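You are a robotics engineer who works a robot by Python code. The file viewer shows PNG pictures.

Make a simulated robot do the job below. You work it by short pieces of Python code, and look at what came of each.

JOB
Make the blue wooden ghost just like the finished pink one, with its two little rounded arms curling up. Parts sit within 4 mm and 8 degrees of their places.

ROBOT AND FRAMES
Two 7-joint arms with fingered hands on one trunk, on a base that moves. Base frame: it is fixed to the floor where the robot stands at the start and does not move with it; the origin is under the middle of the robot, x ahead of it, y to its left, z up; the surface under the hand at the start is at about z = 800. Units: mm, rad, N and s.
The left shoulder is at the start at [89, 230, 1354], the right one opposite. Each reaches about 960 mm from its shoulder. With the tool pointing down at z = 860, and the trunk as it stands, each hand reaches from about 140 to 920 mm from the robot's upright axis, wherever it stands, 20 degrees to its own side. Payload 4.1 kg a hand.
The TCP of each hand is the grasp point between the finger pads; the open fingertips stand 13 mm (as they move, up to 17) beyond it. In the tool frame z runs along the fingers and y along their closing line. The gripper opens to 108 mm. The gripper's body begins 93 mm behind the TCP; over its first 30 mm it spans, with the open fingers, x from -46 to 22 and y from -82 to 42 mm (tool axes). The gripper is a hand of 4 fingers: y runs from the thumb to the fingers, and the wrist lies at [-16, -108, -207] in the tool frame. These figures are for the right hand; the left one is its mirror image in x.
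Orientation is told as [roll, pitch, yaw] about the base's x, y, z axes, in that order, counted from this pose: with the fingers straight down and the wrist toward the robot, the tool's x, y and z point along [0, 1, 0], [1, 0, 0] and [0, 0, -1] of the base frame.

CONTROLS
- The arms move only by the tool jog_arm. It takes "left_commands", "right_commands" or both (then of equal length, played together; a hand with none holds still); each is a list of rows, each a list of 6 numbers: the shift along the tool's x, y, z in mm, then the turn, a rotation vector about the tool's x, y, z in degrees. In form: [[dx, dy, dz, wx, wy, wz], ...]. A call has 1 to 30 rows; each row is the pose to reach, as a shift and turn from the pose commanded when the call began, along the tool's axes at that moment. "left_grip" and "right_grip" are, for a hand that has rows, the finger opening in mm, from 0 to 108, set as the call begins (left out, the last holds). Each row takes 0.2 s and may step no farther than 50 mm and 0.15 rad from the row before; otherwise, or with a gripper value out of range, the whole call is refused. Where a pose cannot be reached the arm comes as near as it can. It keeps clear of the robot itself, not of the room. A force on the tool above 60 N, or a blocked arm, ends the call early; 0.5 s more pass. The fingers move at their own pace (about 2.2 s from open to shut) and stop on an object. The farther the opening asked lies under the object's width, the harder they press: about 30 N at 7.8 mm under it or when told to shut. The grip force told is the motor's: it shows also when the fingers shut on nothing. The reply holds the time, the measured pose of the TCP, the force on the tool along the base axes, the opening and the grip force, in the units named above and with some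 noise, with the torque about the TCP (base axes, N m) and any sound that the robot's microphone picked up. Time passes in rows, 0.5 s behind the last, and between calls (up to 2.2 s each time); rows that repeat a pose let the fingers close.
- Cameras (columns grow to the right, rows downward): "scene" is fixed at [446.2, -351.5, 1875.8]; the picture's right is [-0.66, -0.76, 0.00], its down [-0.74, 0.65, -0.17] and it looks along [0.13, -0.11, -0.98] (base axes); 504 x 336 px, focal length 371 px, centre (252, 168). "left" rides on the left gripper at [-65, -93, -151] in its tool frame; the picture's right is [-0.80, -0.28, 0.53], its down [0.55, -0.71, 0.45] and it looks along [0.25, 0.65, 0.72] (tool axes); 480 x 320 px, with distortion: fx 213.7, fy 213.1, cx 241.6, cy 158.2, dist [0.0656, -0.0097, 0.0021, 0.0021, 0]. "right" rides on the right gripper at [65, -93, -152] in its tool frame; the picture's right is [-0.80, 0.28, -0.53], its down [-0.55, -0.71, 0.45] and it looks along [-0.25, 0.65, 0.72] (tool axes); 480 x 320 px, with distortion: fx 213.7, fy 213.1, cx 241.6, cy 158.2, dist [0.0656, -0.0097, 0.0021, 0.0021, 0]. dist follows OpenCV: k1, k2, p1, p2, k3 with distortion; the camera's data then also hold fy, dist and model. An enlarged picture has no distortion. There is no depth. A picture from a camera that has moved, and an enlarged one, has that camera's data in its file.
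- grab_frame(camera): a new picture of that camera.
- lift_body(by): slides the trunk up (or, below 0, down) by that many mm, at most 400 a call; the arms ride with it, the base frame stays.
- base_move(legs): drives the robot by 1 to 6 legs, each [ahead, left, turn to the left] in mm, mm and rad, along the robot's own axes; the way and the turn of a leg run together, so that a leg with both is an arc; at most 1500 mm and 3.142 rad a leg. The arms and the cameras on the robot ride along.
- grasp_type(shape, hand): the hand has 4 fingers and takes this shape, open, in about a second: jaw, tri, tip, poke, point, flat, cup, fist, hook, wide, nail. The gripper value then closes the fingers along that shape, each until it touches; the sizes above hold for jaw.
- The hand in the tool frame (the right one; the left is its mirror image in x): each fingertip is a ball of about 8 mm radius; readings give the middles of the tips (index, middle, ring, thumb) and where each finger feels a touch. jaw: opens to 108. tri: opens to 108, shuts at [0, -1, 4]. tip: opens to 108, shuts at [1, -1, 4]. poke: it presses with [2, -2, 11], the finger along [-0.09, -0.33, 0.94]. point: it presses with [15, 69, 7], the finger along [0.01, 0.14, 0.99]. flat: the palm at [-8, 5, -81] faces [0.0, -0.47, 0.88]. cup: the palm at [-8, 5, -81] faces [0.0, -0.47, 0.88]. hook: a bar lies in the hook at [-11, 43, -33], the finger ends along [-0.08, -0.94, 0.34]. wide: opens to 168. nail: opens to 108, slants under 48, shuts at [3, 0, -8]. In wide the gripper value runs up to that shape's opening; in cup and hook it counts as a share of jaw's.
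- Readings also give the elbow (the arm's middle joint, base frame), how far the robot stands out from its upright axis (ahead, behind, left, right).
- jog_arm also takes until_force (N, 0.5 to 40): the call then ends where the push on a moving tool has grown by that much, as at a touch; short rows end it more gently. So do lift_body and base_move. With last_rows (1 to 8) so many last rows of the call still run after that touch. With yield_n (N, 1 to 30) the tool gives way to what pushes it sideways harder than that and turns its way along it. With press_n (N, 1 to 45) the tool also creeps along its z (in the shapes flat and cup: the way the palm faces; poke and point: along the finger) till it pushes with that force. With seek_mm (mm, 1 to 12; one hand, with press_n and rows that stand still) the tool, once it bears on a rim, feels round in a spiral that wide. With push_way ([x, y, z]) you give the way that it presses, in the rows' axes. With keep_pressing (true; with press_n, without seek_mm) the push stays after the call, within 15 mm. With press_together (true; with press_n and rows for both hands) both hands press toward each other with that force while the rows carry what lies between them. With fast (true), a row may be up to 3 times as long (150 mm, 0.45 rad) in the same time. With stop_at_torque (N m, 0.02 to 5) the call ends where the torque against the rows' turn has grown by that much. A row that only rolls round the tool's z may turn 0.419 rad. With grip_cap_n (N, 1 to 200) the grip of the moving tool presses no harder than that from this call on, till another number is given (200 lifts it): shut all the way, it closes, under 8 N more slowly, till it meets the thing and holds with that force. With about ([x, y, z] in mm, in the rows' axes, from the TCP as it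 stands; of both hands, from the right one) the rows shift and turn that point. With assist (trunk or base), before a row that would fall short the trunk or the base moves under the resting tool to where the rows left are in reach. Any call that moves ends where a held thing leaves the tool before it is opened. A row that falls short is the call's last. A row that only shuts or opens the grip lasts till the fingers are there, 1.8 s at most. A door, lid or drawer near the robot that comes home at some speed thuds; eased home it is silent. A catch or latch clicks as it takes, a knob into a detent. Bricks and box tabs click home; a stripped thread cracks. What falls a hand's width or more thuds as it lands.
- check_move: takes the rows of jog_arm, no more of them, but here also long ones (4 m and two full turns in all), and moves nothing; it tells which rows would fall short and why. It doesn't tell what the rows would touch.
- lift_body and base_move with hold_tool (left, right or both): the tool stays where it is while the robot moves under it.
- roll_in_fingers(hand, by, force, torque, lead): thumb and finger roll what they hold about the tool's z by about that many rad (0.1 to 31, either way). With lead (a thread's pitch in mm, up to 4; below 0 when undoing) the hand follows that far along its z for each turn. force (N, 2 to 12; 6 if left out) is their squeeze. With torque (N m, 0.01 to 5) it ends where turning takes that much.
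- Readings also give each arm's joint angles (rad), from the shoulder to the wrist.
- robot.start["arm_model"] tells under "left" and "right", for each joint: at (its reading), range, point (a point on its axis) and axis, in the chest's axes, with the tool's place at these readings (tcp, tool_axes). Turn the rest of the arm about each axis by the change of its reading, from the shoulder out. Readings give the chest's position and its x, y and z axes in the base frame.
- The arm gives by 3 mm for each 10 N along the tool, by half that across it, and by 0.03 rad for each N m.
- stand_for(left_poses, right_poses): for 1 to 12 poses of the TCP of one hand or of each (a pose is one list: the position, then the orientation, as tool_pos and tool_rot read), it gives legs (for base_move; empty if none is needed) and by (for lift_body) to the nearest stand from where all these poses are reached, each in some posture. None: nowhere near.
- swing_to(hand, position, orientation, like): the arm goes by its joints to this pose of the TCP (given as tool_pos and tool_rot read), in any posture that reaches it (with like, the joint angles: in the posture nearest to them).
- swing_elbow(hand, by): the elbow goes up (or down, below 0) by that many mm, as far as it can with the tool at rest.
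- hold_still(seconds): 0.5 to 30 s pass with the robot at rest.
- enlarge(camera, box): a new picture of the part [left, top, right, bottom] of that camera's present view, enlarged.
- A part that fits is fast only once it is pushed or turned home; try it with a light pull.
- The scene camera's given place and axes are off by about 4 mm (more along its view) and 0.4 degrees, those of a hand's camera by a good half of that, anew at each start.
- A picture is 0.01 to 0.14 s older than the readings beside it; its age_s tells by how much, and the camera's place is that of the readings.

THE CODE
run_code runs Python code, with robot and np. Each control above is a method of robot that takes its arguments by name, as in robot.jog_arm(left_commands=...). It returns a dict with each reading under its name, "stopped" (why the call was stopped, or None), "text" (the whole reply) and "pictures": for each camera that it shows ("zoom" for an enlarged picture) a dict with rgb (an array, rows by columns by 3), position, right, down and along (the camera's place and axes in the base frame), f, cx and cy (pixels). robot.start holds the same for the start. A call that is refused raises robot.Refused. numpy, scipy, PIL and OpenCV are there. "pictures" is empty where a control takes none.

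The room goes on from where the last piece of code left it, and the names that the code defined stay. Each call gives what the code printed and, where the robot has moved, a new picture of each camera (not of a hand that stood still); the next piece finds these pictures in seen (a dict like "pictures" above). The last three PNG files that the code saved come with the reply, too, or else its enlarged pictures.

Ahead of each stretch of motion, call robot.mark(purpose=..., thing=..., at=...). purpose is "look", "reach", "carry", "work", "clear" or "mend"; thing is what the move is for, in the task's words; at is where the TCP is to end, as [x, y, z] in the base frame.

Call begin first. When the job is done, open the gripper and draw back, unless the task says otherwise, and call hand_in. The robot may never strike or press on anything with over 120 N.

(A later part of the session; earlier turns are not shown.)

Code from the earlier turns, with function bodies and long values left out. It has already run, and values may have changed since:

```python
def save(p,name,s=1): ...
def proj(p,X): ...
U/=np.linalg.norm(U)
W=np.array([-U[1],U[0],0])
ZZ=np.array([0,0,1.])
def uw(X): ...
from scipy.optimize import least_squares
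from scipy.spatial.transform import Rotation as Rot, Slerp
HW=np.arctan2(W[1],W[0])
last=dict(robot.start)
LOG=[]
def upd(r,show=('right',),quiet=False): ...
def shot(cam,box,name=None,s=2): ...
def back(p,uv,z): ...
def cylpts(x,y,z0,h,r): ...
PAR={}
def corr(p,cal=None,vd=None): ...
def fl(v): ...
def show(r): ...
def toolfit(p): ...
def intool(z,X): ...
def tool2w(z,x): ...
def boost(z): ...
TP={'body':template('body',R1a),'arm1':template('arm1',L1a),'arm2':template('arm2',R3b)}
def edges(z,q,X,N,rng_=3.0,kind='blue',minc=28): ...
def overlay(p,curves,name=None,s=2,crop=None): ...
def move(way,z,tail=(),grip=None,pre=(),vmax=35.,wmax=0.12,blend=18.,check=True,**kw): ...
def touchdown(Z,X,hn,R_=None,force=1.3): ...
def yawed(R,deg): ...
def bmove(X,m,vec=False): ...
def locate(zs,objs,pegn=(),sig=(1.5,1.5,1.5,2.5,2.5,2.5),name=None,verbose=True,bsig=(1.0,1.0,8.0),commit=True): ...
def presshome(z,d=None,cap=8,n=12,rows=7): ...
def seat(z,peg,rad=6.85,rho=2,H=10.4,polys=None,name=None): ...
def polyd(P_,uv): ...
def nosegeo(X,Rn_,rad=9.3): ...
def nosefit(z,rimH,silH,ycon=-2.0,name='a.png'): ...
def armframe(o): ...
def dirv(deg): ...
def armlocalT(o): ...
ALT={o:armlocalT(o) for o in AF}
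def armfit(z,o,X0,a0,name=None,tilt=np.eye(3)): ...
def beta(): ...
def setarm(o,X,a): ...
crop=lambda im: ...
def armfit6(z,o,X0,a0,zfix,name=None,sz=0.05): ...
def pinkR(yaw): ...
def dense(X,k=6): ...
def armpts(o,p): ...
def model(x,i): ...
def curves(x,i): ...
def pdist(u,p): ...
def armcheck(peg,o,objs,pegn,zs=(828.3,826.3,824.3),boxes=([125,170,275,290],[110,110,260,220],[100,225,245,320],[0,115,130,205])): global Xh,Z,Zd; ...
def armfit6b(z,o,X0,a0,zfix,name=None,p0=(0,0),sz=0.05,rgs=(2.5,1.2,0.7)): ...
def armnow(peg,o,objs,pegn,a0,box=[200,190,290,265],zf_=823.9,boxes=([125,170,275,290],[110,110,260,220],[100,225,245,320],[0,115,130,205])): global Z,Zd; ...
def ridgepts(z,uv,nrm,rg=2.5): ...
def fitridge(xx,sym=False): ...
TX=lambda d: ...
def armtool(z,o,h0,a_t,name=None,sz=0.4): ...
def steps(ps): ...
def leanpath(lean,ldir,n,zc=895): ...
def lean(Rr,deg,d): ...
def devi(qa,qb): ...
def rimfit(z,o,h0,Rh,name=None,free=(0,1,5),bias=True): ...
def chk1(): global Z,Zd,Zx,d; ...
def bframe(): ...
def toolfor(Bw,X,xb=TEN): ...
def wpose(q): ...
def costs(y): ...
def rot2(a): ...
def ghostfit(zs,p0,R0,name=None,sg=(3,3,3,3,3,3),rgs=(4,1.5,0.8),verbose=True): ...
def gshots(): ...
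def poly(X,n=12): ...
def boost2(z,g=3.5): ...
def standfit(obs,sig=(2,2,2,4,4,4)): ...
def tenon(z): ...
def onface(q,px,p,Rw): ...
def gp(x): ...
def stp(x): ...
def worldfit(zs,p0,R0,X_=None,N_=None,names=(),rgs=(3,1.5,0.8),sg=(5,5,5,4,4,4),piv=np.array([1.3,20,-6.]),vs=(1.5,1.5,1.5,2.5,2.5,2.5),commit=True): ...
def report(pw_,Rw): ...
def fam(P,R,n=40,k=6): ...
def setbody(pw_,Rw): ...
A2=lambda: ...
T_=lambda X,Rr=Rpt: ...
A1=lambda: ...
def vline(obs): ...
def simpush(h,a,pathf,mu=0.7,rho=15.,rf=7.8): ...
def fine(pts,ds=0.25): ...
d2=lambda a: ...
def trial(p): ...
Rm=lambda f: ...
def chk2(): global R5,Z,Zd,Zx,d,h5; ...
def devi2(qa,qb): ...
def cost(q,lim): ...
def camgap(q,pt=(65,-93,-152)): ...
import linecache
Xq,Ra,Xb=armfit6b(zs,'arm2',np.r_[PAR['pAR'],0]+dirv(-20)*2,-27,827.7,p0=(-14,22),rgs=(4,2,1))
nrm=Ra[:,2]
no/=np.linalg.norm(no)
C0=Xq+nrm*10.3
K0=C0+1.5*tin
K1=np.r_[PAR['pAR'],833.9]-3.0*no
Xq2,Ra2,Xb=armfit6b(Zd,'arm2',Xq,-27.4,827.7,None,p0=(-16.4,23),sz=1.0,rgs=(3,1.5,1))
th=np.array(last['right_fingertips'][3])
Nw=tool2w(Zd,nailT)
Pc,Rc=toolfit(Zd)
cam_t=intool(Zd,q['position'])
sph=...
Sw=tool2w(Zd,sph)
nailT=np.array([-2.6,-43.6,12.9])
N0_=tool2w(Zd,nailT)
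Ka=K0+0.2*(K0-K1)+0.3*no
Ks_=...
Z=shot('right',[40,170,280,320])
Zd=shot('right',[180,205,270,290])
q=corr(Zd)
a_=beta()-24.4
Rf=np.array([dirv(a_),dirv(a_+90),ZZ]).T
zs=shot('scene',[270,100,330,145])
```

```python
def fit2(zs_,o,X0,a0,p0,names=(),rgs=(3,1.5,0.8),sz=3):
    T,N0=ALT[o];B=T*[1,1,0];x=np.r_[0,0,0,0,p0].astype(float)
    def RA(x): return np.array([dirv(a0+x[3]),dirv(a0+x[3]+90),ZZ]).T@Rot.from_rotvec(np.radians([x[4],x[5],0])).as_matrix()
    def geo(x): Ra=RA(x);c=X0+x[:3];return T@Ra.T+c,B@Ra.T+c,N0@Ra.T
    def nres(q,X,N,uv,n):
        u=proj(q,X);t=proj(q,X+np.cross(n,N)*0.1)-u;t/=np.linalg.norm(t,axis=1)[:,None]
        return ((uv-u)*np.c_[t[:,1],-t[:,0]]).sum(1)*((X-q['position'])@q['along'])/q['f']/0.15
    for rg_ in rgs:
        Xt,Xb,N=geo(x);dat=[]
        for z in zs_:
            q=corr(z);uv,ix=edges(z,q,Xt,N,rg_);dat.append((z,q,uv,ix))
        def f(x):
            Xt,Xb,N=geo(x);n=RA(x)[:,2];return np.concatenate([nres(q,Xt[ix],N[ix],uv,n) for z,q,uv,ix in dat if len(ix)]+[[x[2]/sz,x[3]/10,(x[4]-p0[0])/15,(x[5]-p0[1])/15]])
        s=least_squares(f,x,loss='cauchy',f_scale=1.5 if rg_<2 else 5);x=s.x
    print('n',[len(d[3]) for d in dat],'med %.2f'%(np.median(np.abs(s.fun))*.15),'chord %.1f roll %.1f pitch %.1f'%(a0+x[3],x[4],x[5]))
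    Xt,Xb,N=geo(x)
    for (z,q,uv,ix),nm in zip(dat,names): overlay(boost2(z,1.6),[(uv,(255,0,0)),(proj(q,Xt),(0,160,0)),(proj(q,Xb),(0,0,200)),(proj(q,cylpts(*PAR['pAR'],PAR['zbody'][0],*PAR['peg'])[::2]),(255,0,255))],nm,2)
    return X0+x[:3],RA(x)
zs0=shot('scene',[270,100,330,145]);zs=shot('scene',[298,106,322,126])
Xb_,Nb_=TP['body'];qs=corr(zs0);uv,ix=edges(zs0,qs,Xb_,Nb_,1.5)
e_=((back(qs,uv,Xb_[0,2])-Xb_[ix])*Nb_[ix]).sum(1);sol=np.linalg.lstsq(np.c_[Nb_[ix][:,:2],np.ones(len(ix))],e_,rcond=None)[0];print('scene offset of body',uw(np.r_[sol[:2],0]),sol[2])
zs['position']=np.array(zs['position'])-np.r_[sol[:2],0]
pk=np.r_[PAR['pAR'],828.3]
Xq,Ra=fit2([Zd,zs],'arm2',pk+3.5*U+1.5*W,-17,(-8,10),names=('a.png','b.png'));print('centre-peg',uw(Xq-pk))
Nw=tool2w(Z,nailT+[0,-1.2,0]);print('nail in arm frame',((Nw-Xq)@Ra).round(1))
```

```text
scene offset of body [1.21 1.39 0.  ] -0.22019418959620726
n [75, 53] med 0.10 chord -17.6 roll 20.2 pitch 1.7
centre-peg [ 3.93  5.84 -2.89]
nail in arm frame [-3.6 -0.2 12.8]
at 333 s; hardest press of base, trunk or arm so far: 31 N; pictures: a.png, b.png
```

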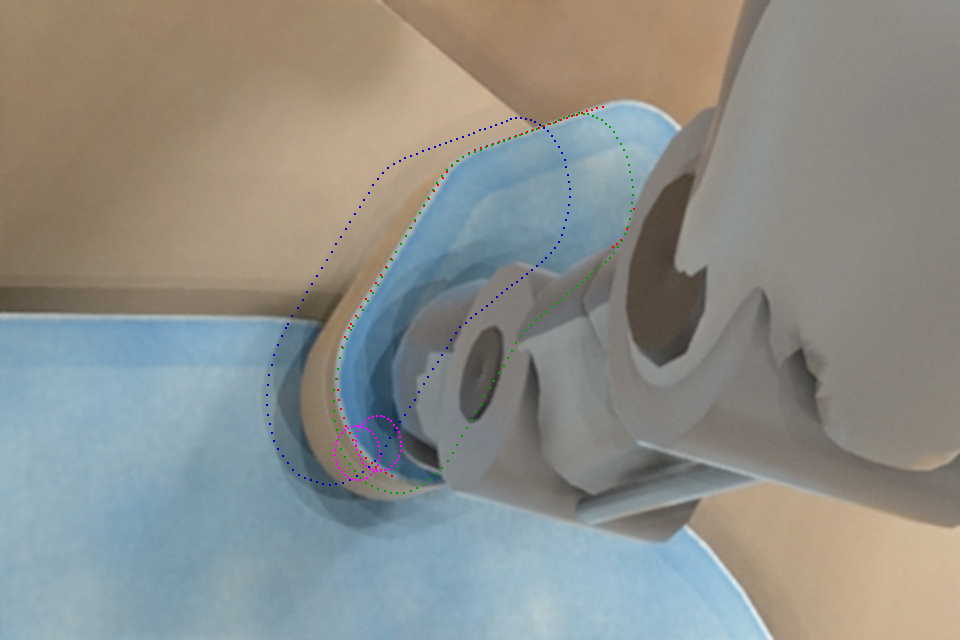

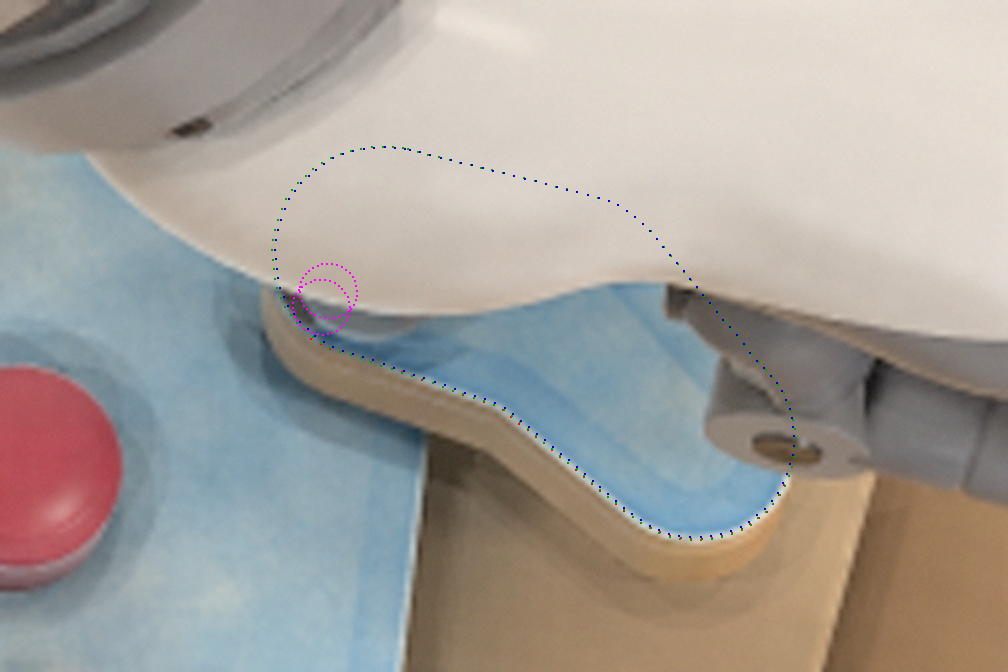

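```python
Xq,Ra,_=armfit6b(zs,'arm2',pk+3.5*U+1.0*W,-17,828.3,None,p0=(0,0),rgs=(3,1.5,0.8));print(uw(Xq-pk))
Xq,Ra,_=armfit6b(Zd,'arm2',pk+3.5*U+1.0*W,-17,828.3,None,p0=(0,0),rgs=(3,1.5,0.8));print(uw(Xq-pk))
for z in (Zd,zs):
    q=corr(z);Rf=np.array([dirv(-17),dirv(73),ZZ]).T;c_=pk+3.5*U+1.0*W
    overlay(boost2(z,1.6),[(proj(q,ALT['arm2'][0]@Rf.T+c_),(0,160,0)),(proj(q,(ALT['arm2'][0]*[1,1,0])@Rf.T+c_),(0,0,200))],'a.png' if z is Zd else 'b.png',2)
```

```text
n 61 24 med 0.02 chord -20.5 roll -4.3 pitch -6.2
[ 3.6  -0.62 -0.  ]
n 75 25 med 0.05 chord -19.6 roll -0.7 pitch -7.0
[4.61 1.51 0.04]
at 333 s; hardest press of base, trunk or arm so far: 31 N; pictures: a.png, b.png
```

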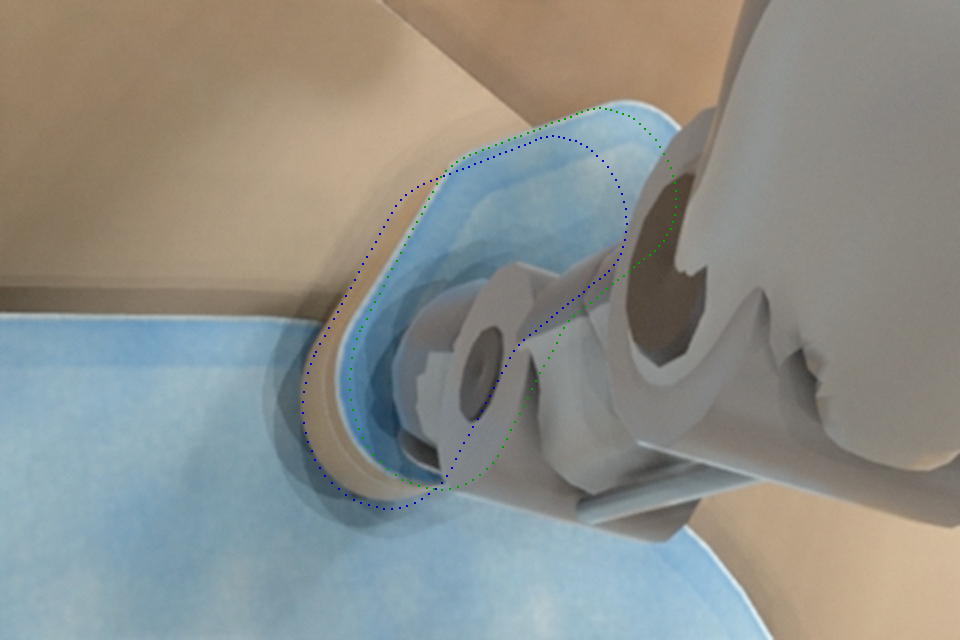

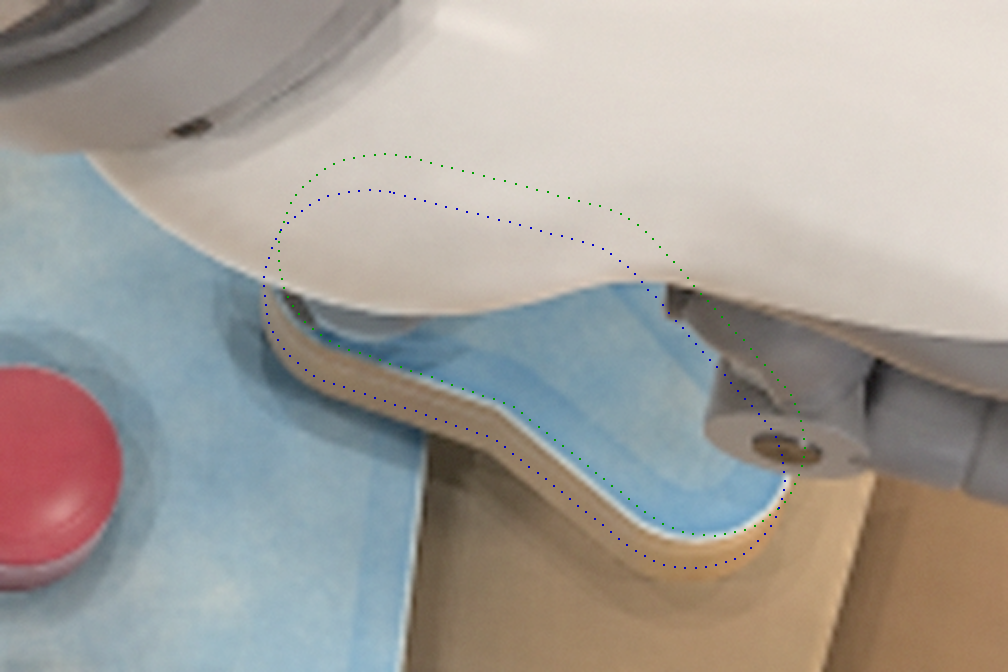

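```python
Pc,Rc=toolfit(Z);nT=np.array([-2.6,-44.0,12.8])
dl=Rc.T@(-3.2*U-0.5*W);wz=Rc.T@(-4*ZZ)
rows=[fl(np.r_[dl*f,wz*f]) for f in (0.15,0.35,0.55,0.75,0.9,1)]
r=upd(robot.jog_arm(right_commands=rows,about=fl(nT),press_n=2));show(r)
def a2now(c0,a0,p0=(0,-5),zz=(828.3,)):
    global Z,Zd,zs,Xq,Ra
    Z=shot('right',[40,170,280,320]);locate([Z],['body'],sig=(2.5,2.5,2.5,5,5,5))
    pk=np.r_[PAR['pAR'],828.3];print('nail - peg',uw(tool2w(Z,nT)-pk*[1,1,0]))
    Zd=shot('right',[180,205,270,290]);zs0=shot('scene',[270,100,330,145]);zs=shot('scene',[298,106,322,126])
    Xb_,Nb_=TP['body'];qs=corr(zs0);uv,ix=edges(zs0,qs,Xb_,Nb_,2.5)
    e_=((back(qs,uv,Xb_[0,2])-Xb_[ix])*Nb_[ix]).sum(1);A=np.c_[Nb_[ix][:,:2],np.ones(len(ix))];sol=least_squares(lambda x:(A@x-e_)/0.15,np.zeros(3),loss='cauchy').x
    zs['position']=np.array(zs['position'])-np.r_[sol[:2],0]
    for z_ in zz:
        for z,nm in ((zs,'b.png'),(Zd,'a.png')):
            Xq,Ra,_=armfit6b(z,'arm2',pk+c0[0]*U+c0[1]*W,a0,z_,nm,p0=p0,rgs=(3,1.5,0.8));print('    ',z['cam'],z_,'centre-peg',uw(Xq-pk))
    print('target chord',beta()-24.4)
a2now((2.5,0.5),-22)
```

```text
t 334.8 stopped: None
  right uwz [-67.51 908.82 852.6 ] rp [-0.17 -6.13] psi -85.8 F [-0.12  1.06  3.9 ] M [ 0.01  0.14 -0.03] w 61.4 gf 0.1
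   q [ 1.54  0.83 -2.16  1.35 -1.32  1.51 -0.18] elb [  42.  874. 1282.]
  extra {'right_touch': [None, None, None, [-0.7, -42.3, 13.1]], "right joints allow a turn about the tool's z of": [3.491, -3.142], 'hardest press of base, trunk or arm so far': '31 N', 'stops so far': 2}
   cam-tool uwz [-69.19 908.96 853.13] rp [-0.29 -6.08] psi -85.71 tips [9.8, 38.1, 3.8] [-4.9, -38.5, 2.7]
locate: n {'body': 232} rms mm 0.09 d [ 1.   -1.71 -0.2  -1.47 -0.83 -0.22] bias -0.23 body moved [-0.16 -0.03] mrad 1.6
nail - peg [ -2.01   1.79 837.22]
n 51 24 med 0.01 chord -21.3 roll -2.2 pitch -7.0
     scene 828.3 centre-peg [ 3.69 -0.75  0.  ]
n 83 25 med 0.03 chord -21.5 roll -0.8 pitch -7.2
     right 828.3 centre-peg [3.48 1.88 2.21]
target chord -26.438279049174653
at 335 s; hardest press of base, trunk or arm so far: 31 N; pictures: scene, right, b.png, a.png
```

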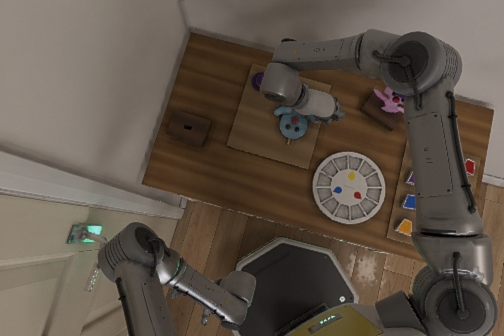

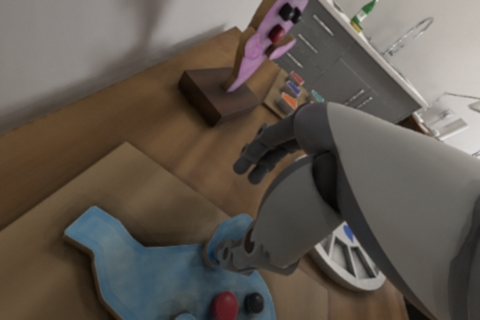

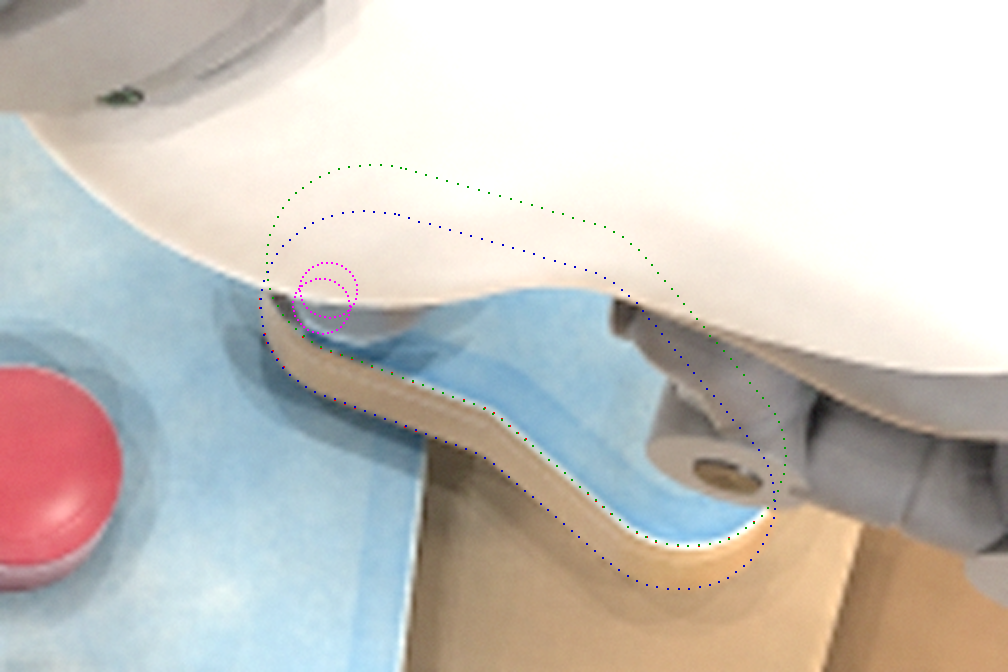

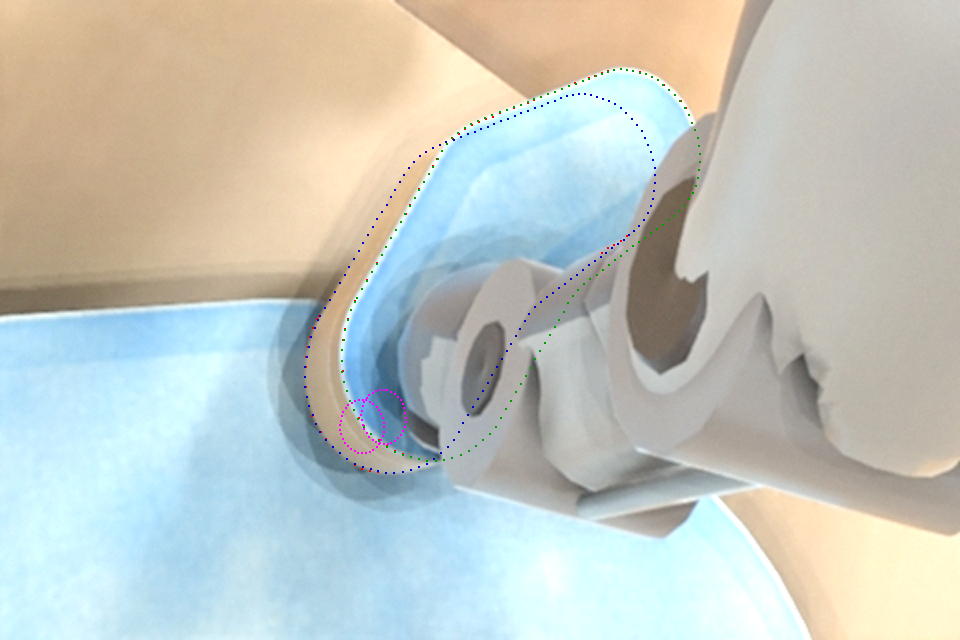

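```python
for i in range(115,128):
    L=LOG[i];rp=np.array(L['right_tool_rot'])
    print(i,L['t'],uw(np.array(L['right_tool_pos'])),np.degrees(rp[:2]).round(1),'psi %.0f'%((np.degrees(rp[2]-HW)+180)%360-180),uw(np.array(L['right_wrist_force'])),L['right_gripper_width'],L.get('right_touch'),L['right_fingertips'][0])
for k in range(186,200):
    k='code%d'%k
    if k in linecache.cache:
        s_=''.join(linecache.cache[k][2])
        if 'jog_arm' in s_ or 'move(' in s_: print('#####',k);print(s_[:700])
```

```text
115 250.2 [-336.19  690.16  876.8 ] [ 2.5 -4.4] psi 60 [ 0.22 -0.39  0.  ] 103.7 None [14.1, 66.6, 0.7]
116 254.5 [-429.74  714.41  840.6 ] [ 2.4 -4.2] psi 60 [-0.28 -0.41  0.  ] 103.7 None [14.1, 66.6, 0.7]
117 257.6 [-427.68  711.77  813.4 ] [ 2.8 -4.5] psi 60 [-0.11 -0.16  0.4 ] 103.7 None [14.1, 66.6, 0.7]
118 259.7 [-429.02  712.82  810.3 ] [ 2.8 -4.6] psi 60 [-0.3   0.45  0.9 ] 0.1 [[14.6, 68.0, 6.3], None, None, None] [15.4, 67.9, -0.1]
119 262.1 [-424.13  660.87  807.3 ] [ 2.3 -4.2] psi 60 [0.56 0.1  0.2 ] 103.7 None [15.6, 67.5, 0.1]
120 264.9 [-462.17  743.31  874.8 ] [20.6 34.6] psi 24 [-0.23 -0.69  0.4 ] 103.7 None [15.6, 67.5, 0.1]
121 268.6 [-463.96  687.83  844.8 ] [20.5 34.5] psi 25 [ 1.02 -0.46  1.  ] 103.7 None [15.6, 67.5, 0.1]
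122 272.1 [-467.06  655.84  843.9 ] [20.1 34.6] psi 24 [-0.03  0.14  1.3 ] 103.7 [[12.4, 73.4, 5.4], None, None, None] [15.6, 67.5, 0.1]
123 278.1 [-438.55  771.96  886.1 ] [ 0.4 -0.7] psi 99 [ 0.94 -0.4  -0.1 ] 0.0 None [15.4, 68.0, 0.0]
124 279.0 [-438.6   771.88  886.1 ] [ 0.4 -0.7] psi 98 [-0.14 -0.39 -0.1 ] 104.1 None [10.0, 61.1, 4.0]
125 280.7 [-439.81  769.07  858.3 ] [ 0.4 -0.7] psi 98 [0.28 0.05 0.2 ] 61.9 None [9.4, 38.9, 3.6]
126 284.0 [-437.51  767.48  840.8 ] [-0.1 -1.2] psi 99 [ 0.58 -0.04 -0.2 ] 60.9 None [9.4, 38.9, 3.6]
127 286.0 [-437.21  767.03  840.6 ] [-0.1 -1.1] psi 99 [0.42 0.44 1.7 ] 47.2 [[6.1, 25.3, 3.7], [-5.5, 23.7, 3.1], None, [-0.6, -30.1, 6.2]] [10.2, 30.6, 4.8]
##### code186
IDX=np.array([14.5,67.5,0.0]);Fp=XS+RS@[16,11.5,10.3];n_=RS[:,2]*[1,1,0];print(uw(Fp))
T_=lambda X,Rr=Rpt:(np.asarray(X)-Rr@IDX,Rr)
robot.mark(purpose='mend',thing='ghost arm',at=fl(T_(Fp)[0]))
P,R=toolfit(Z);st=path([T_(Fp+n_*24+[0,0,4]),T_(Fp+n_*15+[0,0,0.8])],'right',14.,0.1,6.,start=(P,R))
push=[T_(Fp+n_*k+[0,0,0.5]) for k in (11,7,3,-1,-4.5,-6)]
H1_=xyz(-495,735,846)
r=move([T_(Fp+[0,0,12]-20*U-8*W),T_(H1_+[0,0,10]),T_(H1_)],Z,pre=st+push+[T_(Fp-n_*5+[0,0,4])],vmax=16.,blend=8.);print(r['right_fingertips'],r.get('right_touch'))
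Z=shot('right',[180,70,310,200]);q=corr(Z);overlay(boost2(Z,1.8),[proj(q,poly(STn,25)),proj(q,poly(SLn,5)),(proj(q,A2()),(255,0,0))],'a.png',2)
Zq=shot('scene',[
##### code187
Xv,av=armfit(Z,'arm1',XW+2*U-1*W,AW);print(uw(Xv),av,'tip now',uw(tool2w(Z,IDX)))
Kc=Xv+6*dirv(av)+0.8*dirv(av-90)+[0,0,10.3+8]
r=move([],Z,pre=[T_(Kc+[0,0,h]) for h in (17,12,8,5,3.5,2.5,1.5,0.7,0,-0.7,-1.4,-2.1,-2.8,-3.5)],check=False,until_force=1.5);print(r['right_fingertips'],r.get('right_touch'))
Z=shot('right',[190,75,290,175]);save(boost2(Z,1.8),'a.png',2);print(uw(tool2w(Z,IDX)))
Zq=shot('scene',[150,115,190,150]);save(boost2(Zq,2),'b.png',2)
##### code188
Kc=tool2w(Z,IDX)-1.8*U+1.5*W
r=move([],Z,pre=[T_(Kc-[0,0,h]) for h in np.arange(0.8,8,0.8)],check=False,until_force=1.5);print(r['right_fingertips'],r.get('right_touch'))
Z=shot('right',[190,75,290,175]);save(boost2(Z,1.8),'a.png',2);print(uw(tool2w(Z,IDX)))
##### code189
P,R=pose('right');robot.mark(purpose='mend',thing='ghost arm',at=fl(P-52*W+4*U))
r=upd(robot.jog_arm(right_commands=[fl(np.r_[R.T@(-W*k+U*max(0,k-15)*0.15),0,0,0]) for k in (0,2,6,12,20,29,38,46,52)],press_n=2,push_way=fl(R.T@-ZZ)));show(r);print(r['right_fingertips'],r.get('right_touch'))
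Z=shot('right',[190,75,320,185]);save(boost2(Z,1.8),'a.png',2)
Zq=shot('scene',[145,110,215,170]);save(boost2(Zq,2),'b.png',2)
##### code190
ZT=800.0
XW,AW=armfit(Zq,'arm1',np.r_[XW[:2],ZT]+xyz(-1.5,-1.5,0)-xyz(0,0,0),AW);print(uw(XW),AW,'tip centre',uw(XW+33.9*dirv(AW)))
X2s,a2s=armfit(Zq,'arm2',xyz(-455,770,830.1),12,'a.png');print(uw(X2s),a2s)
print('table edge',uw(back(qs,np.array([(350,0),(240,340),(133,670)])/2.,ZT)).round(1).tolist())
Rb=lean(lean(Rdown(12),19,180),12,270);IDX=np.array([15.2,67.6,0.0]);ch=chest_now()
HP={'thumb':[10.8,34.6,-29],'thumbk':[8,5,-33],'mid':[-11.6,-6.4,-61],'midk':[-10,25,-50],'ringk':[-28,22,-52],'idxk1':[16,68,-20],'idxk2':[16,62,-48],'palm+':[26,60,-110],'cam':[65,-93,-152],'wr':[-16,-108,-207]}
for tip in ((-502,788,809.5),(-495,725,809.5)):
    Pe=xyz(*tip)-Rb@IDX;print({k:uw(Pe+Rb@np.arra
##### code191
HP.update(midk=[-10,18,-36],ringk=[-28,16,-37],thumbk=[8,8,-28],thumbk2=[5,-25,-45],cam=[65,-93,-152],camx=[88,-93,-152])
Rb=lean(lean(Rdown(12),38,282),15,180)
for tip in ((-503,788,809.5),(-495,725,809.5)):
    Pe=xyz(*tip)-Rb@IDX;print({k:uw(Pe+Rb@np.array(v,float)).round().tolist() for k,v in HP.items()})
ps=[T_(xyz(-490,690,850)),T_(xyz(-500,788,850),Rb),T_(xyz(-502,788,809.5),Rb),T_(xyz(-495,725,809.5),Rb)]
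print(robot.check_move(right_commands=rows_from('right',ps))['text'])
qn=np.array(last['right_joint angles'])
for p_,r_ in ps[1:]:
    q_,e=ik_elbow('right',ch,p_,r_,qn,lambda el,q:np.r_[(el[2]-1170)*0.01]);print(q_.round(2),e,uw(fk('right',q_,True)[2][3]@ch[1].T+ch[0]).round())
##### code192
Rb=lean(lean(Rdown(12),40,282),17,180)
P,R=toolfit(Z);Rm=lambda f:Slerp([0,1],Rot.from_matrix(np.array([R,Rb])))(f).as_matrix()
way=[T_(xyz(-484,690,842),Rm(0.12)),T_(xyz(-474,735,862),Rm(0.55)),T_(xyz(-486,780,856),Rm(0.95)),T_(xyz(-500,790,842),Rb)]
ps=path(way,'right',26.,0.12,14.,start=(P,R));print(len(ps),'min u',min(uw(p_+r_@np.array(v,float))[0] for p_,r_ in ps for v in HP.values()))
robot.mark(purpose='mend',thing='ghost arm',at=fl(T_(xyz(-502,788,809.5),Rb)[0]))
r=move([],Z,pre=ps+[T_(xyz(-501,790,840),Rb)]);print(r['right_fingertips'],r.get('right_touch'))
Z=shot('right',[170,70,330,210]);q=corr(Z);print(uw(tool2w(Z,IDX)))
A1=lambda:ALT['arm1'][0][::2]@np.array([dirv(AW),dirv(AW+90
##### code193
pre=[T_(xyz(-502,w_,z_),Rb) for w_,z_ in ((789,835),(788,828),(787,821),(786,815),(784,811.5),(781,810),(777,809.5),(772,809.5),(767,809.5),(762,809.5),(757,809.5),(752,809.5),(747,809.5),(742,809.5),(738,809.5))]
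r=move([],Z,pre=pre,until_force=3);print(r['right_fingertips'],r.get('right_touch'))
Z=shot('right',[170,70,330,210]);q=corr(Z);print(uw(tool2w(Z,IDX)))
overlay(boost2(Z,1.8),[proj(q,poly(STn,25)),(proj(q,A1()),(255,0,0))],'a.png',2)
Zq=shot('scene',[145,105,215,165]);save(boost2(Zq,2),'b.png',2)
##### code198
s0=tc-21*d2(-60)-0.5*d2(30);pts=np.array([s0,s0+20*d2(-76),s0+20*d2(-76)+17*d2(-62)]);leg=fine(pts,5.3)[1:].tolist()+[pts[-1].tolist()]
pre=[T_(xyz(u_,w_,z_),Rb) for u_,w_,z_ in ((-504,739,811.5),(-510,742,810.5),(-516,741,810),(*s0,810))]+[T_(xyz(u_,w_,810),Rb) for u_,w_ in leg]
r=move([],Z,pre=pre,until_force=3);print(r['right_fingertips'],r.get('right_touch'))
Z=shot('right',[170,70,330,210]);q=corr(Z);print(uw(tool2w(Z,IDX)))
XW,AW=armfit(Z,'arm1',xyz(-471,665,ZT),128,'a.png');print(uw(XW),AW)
at 335 s; hardest press of base, trunk or arm so far: 31 N; pictures: none, as the robot has not moved
```

```python
Pc,Rc=toolfit(Z)
dl=Rc.T@(-2.6*U-0.2*W);wz=Rc.T@(-3*ZZ)
rows=[fl(np.r_[dl*f,wz*f]) for f in (0.2,0.45,0.7,0.9,1)]
r=upd(robot.jog_arm(right_commands=rows,about=fl(nT),press_n=2));show(r)
a2now((2.2,0.0),-23,p0=(-1,-7))
```

```text
t 336.1 stopped: None
  right uwz [-72.07 906.61 851.4 ] rp [-0.23 -6.3 ] psi -88.6 F [-0.08  0.06  1.1 ] M [-0.    0.06 -0.04] w 61.8 gf 0.0
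   q [ 1.53  0.82 -2.15  1.32 -1.29  1.53 -0.16] elb [  39.  872. 1280.]
  extra {'right_touch': [None, None, None, [-1.6, -43.6, 11.9]], "right joints allow a turn about the tool's z of": [3.316, -3.316], 'hardest press of base, trunk or arm so far': '31 N', 'stops so far': 2}
   cam-tool uwz [-72.22 906.75 852.5 ] rp [-0.3  -6.16] psi -88.54 tips [9.8, 38.1, 3.8] [-4.7, -39.1, 3.9]
locate: n {'body': 232} rms mm 0.09 d [ 1.03 -1.52 -0.2  -0.97 -0.57 -0.68] bias -0.23 body moved [-0.15 -0.01] mrad 0.4
nail - peg [ -5.11   1.45 836.5 ]
n 41 20 med 0.01 chord -21.5 roll 3.5 pitch -18.2
     scene 828.3 centre-peg [ 3.02 -0.75 -0.  ]
n 76 18 med 0.05 chord -21.0 roll 5.7 pitch -18.3
     right 828.3 centre-peg [2.96 1.46 2.41]
target chord -26.41593478482264
at 336 s; hardest press of base, trunk or arm so far: 31 N; pictures: scene, right, b.png, a.png
```

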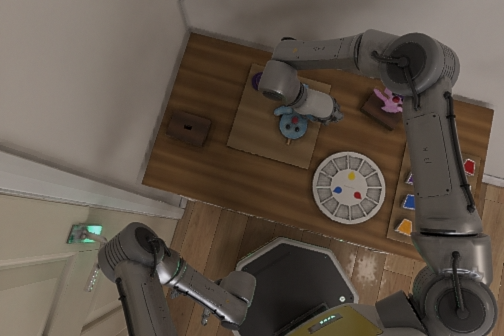

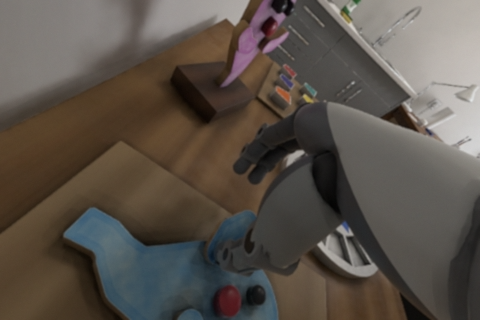

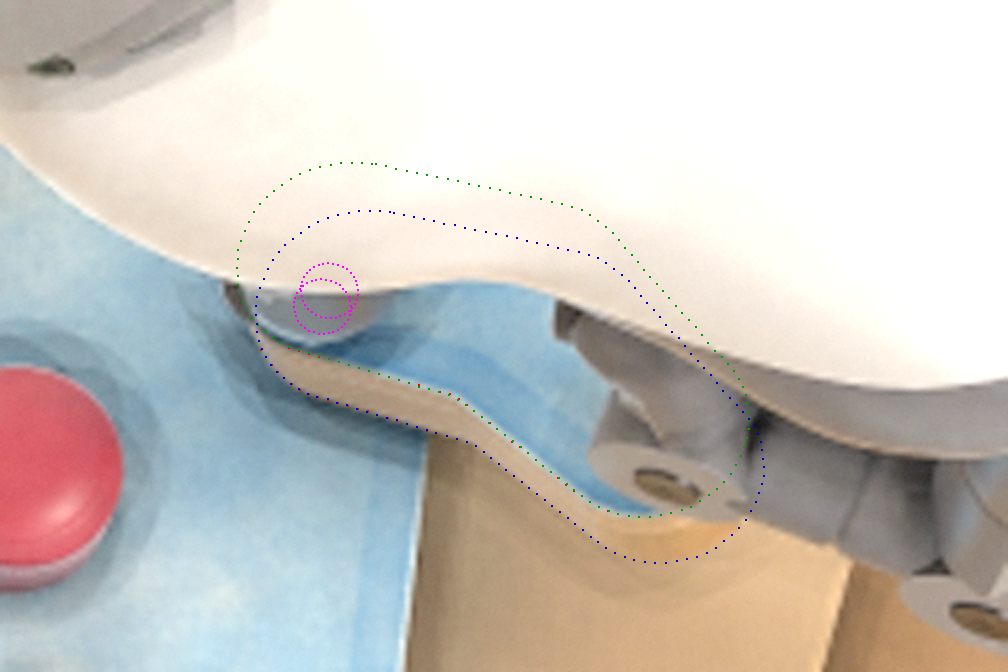

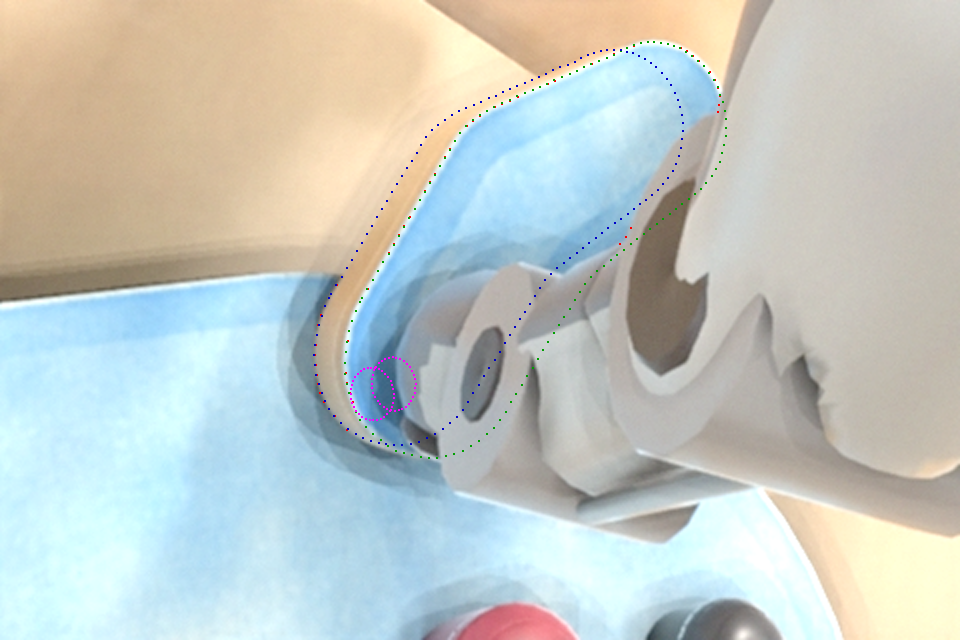

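```python
Pc,Rc=toolfit(Z)
dl=Rc.T@(-2.4*U)
rows=[fl(np.r_[dl*f,7*g,0,0]) for f,g in ((0,0.35),(0.1,0.7),(0.3,1),(0.55,1),(0.8,1),(1,1))]
r=upd(robot.jog_arm(right_commands=rows,about=fl(nT),press_n=1.5));show(r)
a2now((2.0,0.0),-22,p0=(4,-18),zz=(829.5,))
```

```text
t 337.7 stopped: None
  right uwz [-71.81 907.17 846.  ] rp [0.   0.57] psi -88.8 F [ 0.55 -0.26  1.5 ] M [0.01 0.07 0.02] w 61.4 gf 0.1
   q [ 1.53  0.89 -2.13  1.4  -1.32  1.42 -0.13] elb [  63.  879. 1288.]
  extra {'right_touch': [None, None, None, [-4.1, -41.1, 12.6]], "right joints allow a turn about the tool's z of": [5.585, -3.84], 'hardest press of base, trunk or arm so far': '31 N', 'stops so far': 2}
   cam-tool uwz [-72.24 904.66 846.78] rp [-0.16  0.62] psi -88.61 tips [9.8, 38.1, 3.8] [-4.7, -39.1, 3.9]
locate: n {'body': 230} rms mm 0.11 d [-0.47 -2.   -1.64  0.63 -0.51  0.16] bias -0.24 body moved [-0.01 -0.26] mrad -0.6
nail - peg [ -7.53   1.65 836.25]
n 35 19 med 0.01 chord -15.0 roll 0.1 pitch -15.4
     scene 829.5 centre-peg [ 3.22 -0.79  1.2 ]
n 84 19 med 0.04 chord -13.8 roll 1.9 pitch -13.9
     right 829.5 centre-peg [3.38 1.82 1.22]
target chord -26.447996947549353
at 338 s; hardest press of base, trunk or arm so far: 31 N; pictures: scene, right, b.png, a.png
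```

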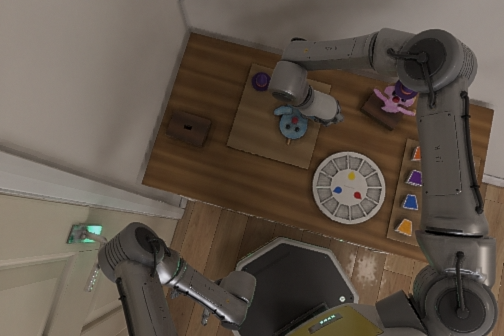

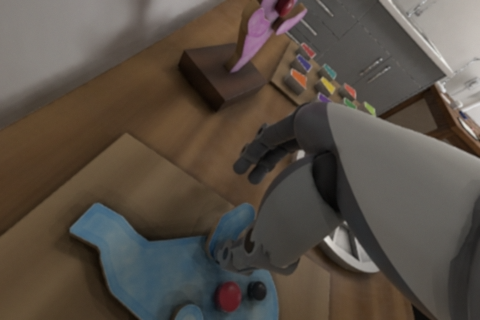

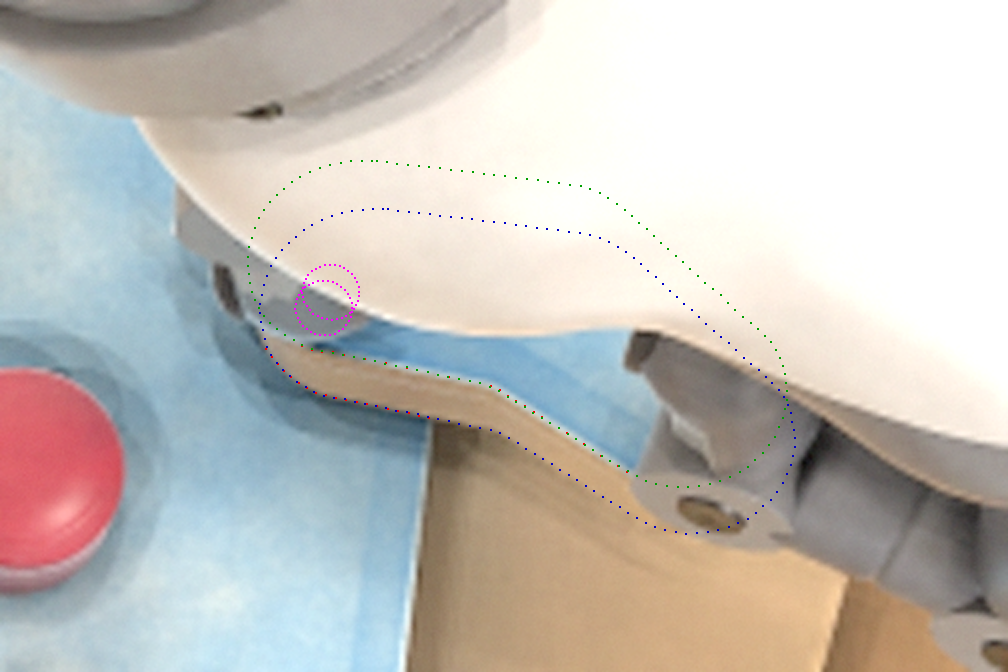

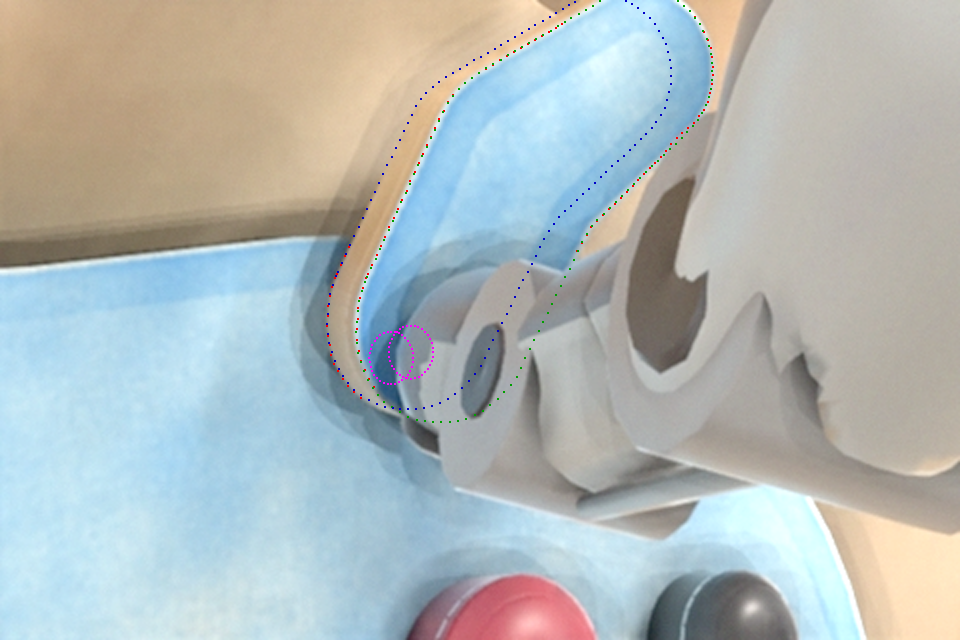

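```python
Pc,Rc=toolfit(Z);od=dirv(0)
pre=[(Pc+od*a+[0,0,b],Rc) for a,b in ((1.2,1.1),(2.8,2.3),(4.5,3.1),(6.2,3.7),(8,4.1),(9.5,4.6),(10.5,7),(10,12),(8,16))]
robot.mark(purpose='mend',thing='right arm of the ghost: let it down to take it anew',at=fl(pre[-1][0]))
r=move([],Z,pre=pre,check=False)
Z=shot('right',[40,170,280,320]);locate([Z],['body'],sig=(2.5,2.5,2.5,5,5,5))
Zd=shot('right',[170,200,290,300]);save(boost2(Zd,1.6),'a.png',2);zs=shot('scene',[290,103,330,135]);save(boost2(zs,1.6),'b.png',2)
```

```text
t 339.7 stopped: None
  right uwz [-63.1  905.53 863.5 ] rp [0.06 0.57] psi -88.8 F [-0.38  0.51 -1.4 ] M [-0.01 -0.04  0.01] w 61.4 gf 0.1
   q [ 1.56  0.93 -2.13  1.45 -1.33  1.44 -0.12] elb [  75.  879. 1300.]
  extra {"right joints allow a turn about the tool's z of": [5.585, -3.665], 'hardest press of base, trunk or arm so far': '31 N', 'stops so far': 2}
   cam-tool uwz [-63.93 904.91 864.58] rp [-0.07  0.56] psi -88.64 tips [9.8, 38.1, 3.8] [-4.7, -39.1, 3.9]
locate: n {'body': 196} rms mm 0.09 d [-0.49 -0.46 -0.08 -0.44  0.02 -0.92] bias -0.27 body moved [-0.02 -0.11] mrad -0.8
at 340 s; hardest press of base, trunk or arm so far: 31 N; pictures: scene, right, a.png, b.png
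```

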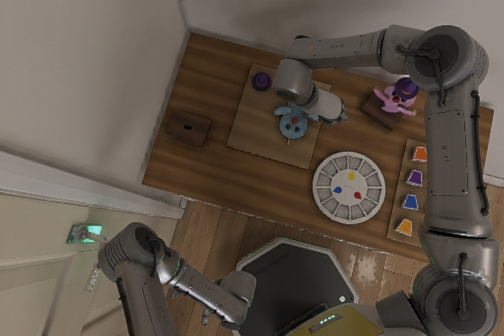

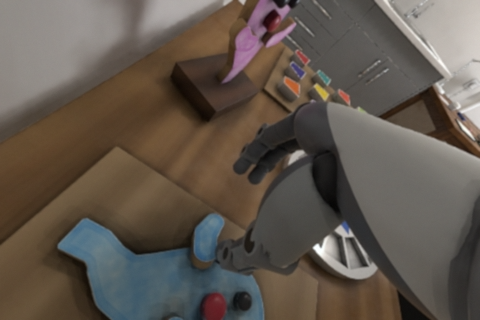

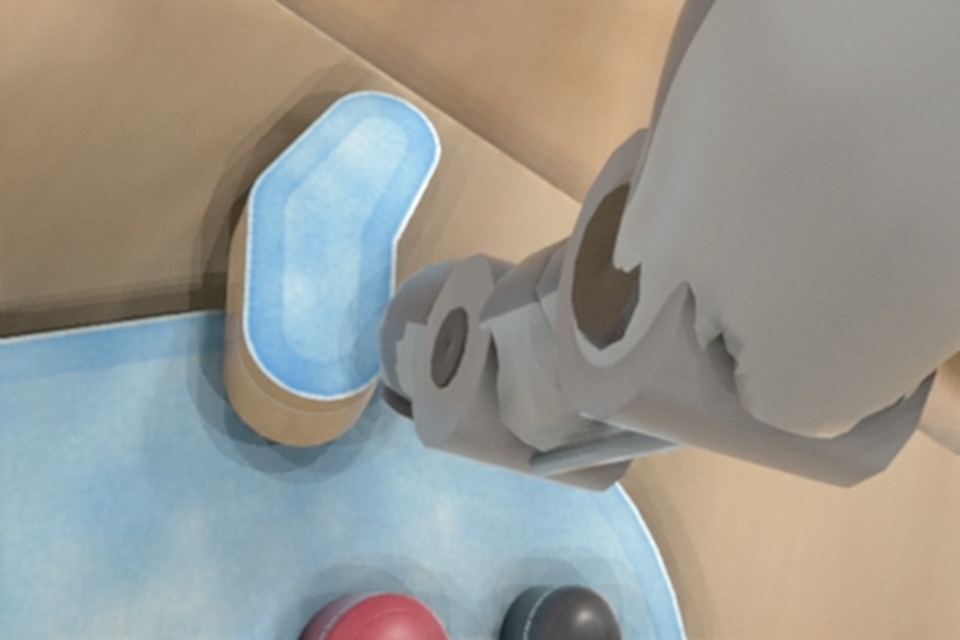

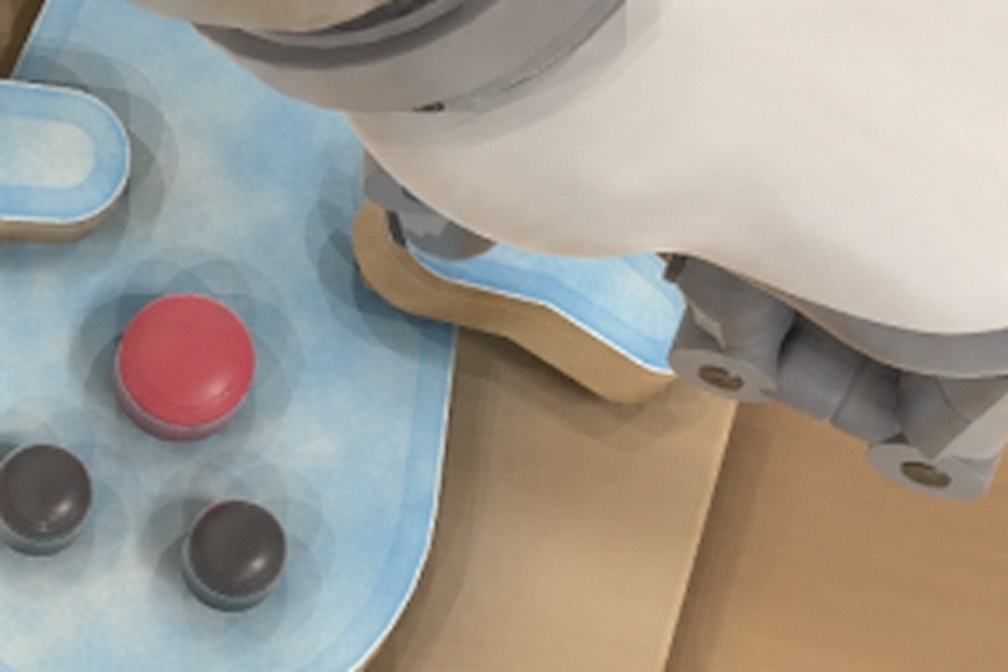

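```python
pk=np.r_[PAR['pAR'],828.3]
for z_ in (826.5,827.5,828.5):
    Xq,Ra,Xb=armfit6b(Zd,'arm2',pk+4*U+1*W,-8,z_,'a.png',p0=(-8,25),rgs=(3,1.5,0.8),sz=0.01)
    L=(TP['body'][0]-Xq)@Ra;m=(L[:,0]>0)&(L[:,0]<30)&(L[:,1]>-6)&(L[:,1]<11)
    print('   ',z_,'centre - peg',uw(Xq-pk),'edge in arm frame',L[m][[0,-1]].round(1).tolist(),'lowest %.1f'%Xb[:,2].min(),'tip centre',uw(Xq+33.9*Ra[:,0]))
q=corr(Zd);print('board edge',uw(back(q,np.array([(275,0),(450,120),(580,203)])/2.,810.4)).round(1).tolist())
T_a=ALT['arm2'][0];print(T_a[:,0].min(),T_a[:,0].max(),T_a[:,1].min(),T_a[:,1].max(),T_a[0,2])
for c_,m in (((0,0),T_a[:,0]<-2),((33.9,0),T_a[:,0]>36)): print(np.linalg.norm(T_a[m,:2]-c_,axis=1).round(1)[::3])
```

```text
n 118 35 med 0.05 chord 0.1 roll -15.9 pitch 21.7
    826.5 centre - peg [ 3.58  1.87 -1.8 ] edge in arm frame [[9.4, -5.8, -1.2], [4.3, 10.9, 1.7]] lowest 810.2 tip centre [-73.41 901.39 814.15]
n 119 35 med 0.05 chord 0.1 roll -16.1 pitch 22.1
    827.5 centre - peg [ 3.26  2.14 -0.8 ] edge in arm frame [[10.1, -5.8, -2.0], [5.0, 10.9, 1.0]] lowest 810.9 tip centre [-73.81 901.61 814.94]
n 118 35 med 0.06 chord 0.1 roll -16.1 pitch 22.4
    828.5 centre - peg [2.96 2.44 0.2 ] edge in arm frame [[10.8, -5.9, -2.8], [5.7, 10.8, 0.1]] lowest 811.7 tip centre [-74.2  901.85 815.73]
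board edge [[-53.3, 925.5, 810.4], [-55.0, 890.1, 810.4], [-55.4, 862.7, 810.4]]
-9.67629515669334 42.7249279039932 -9.606422173972165 14.60506493769019 10.297166147096277
[9.6 9.5 9.6 9.6 9.7 9.6 9.6 9.6 9.6 9.6]
[8.8 8.8 8.9 8.8 8.8 8.8 8.8 8.8 8.8]
at 340 s; hardest press of base, trunk or arm so far: 31 N; pictures: a.png
```

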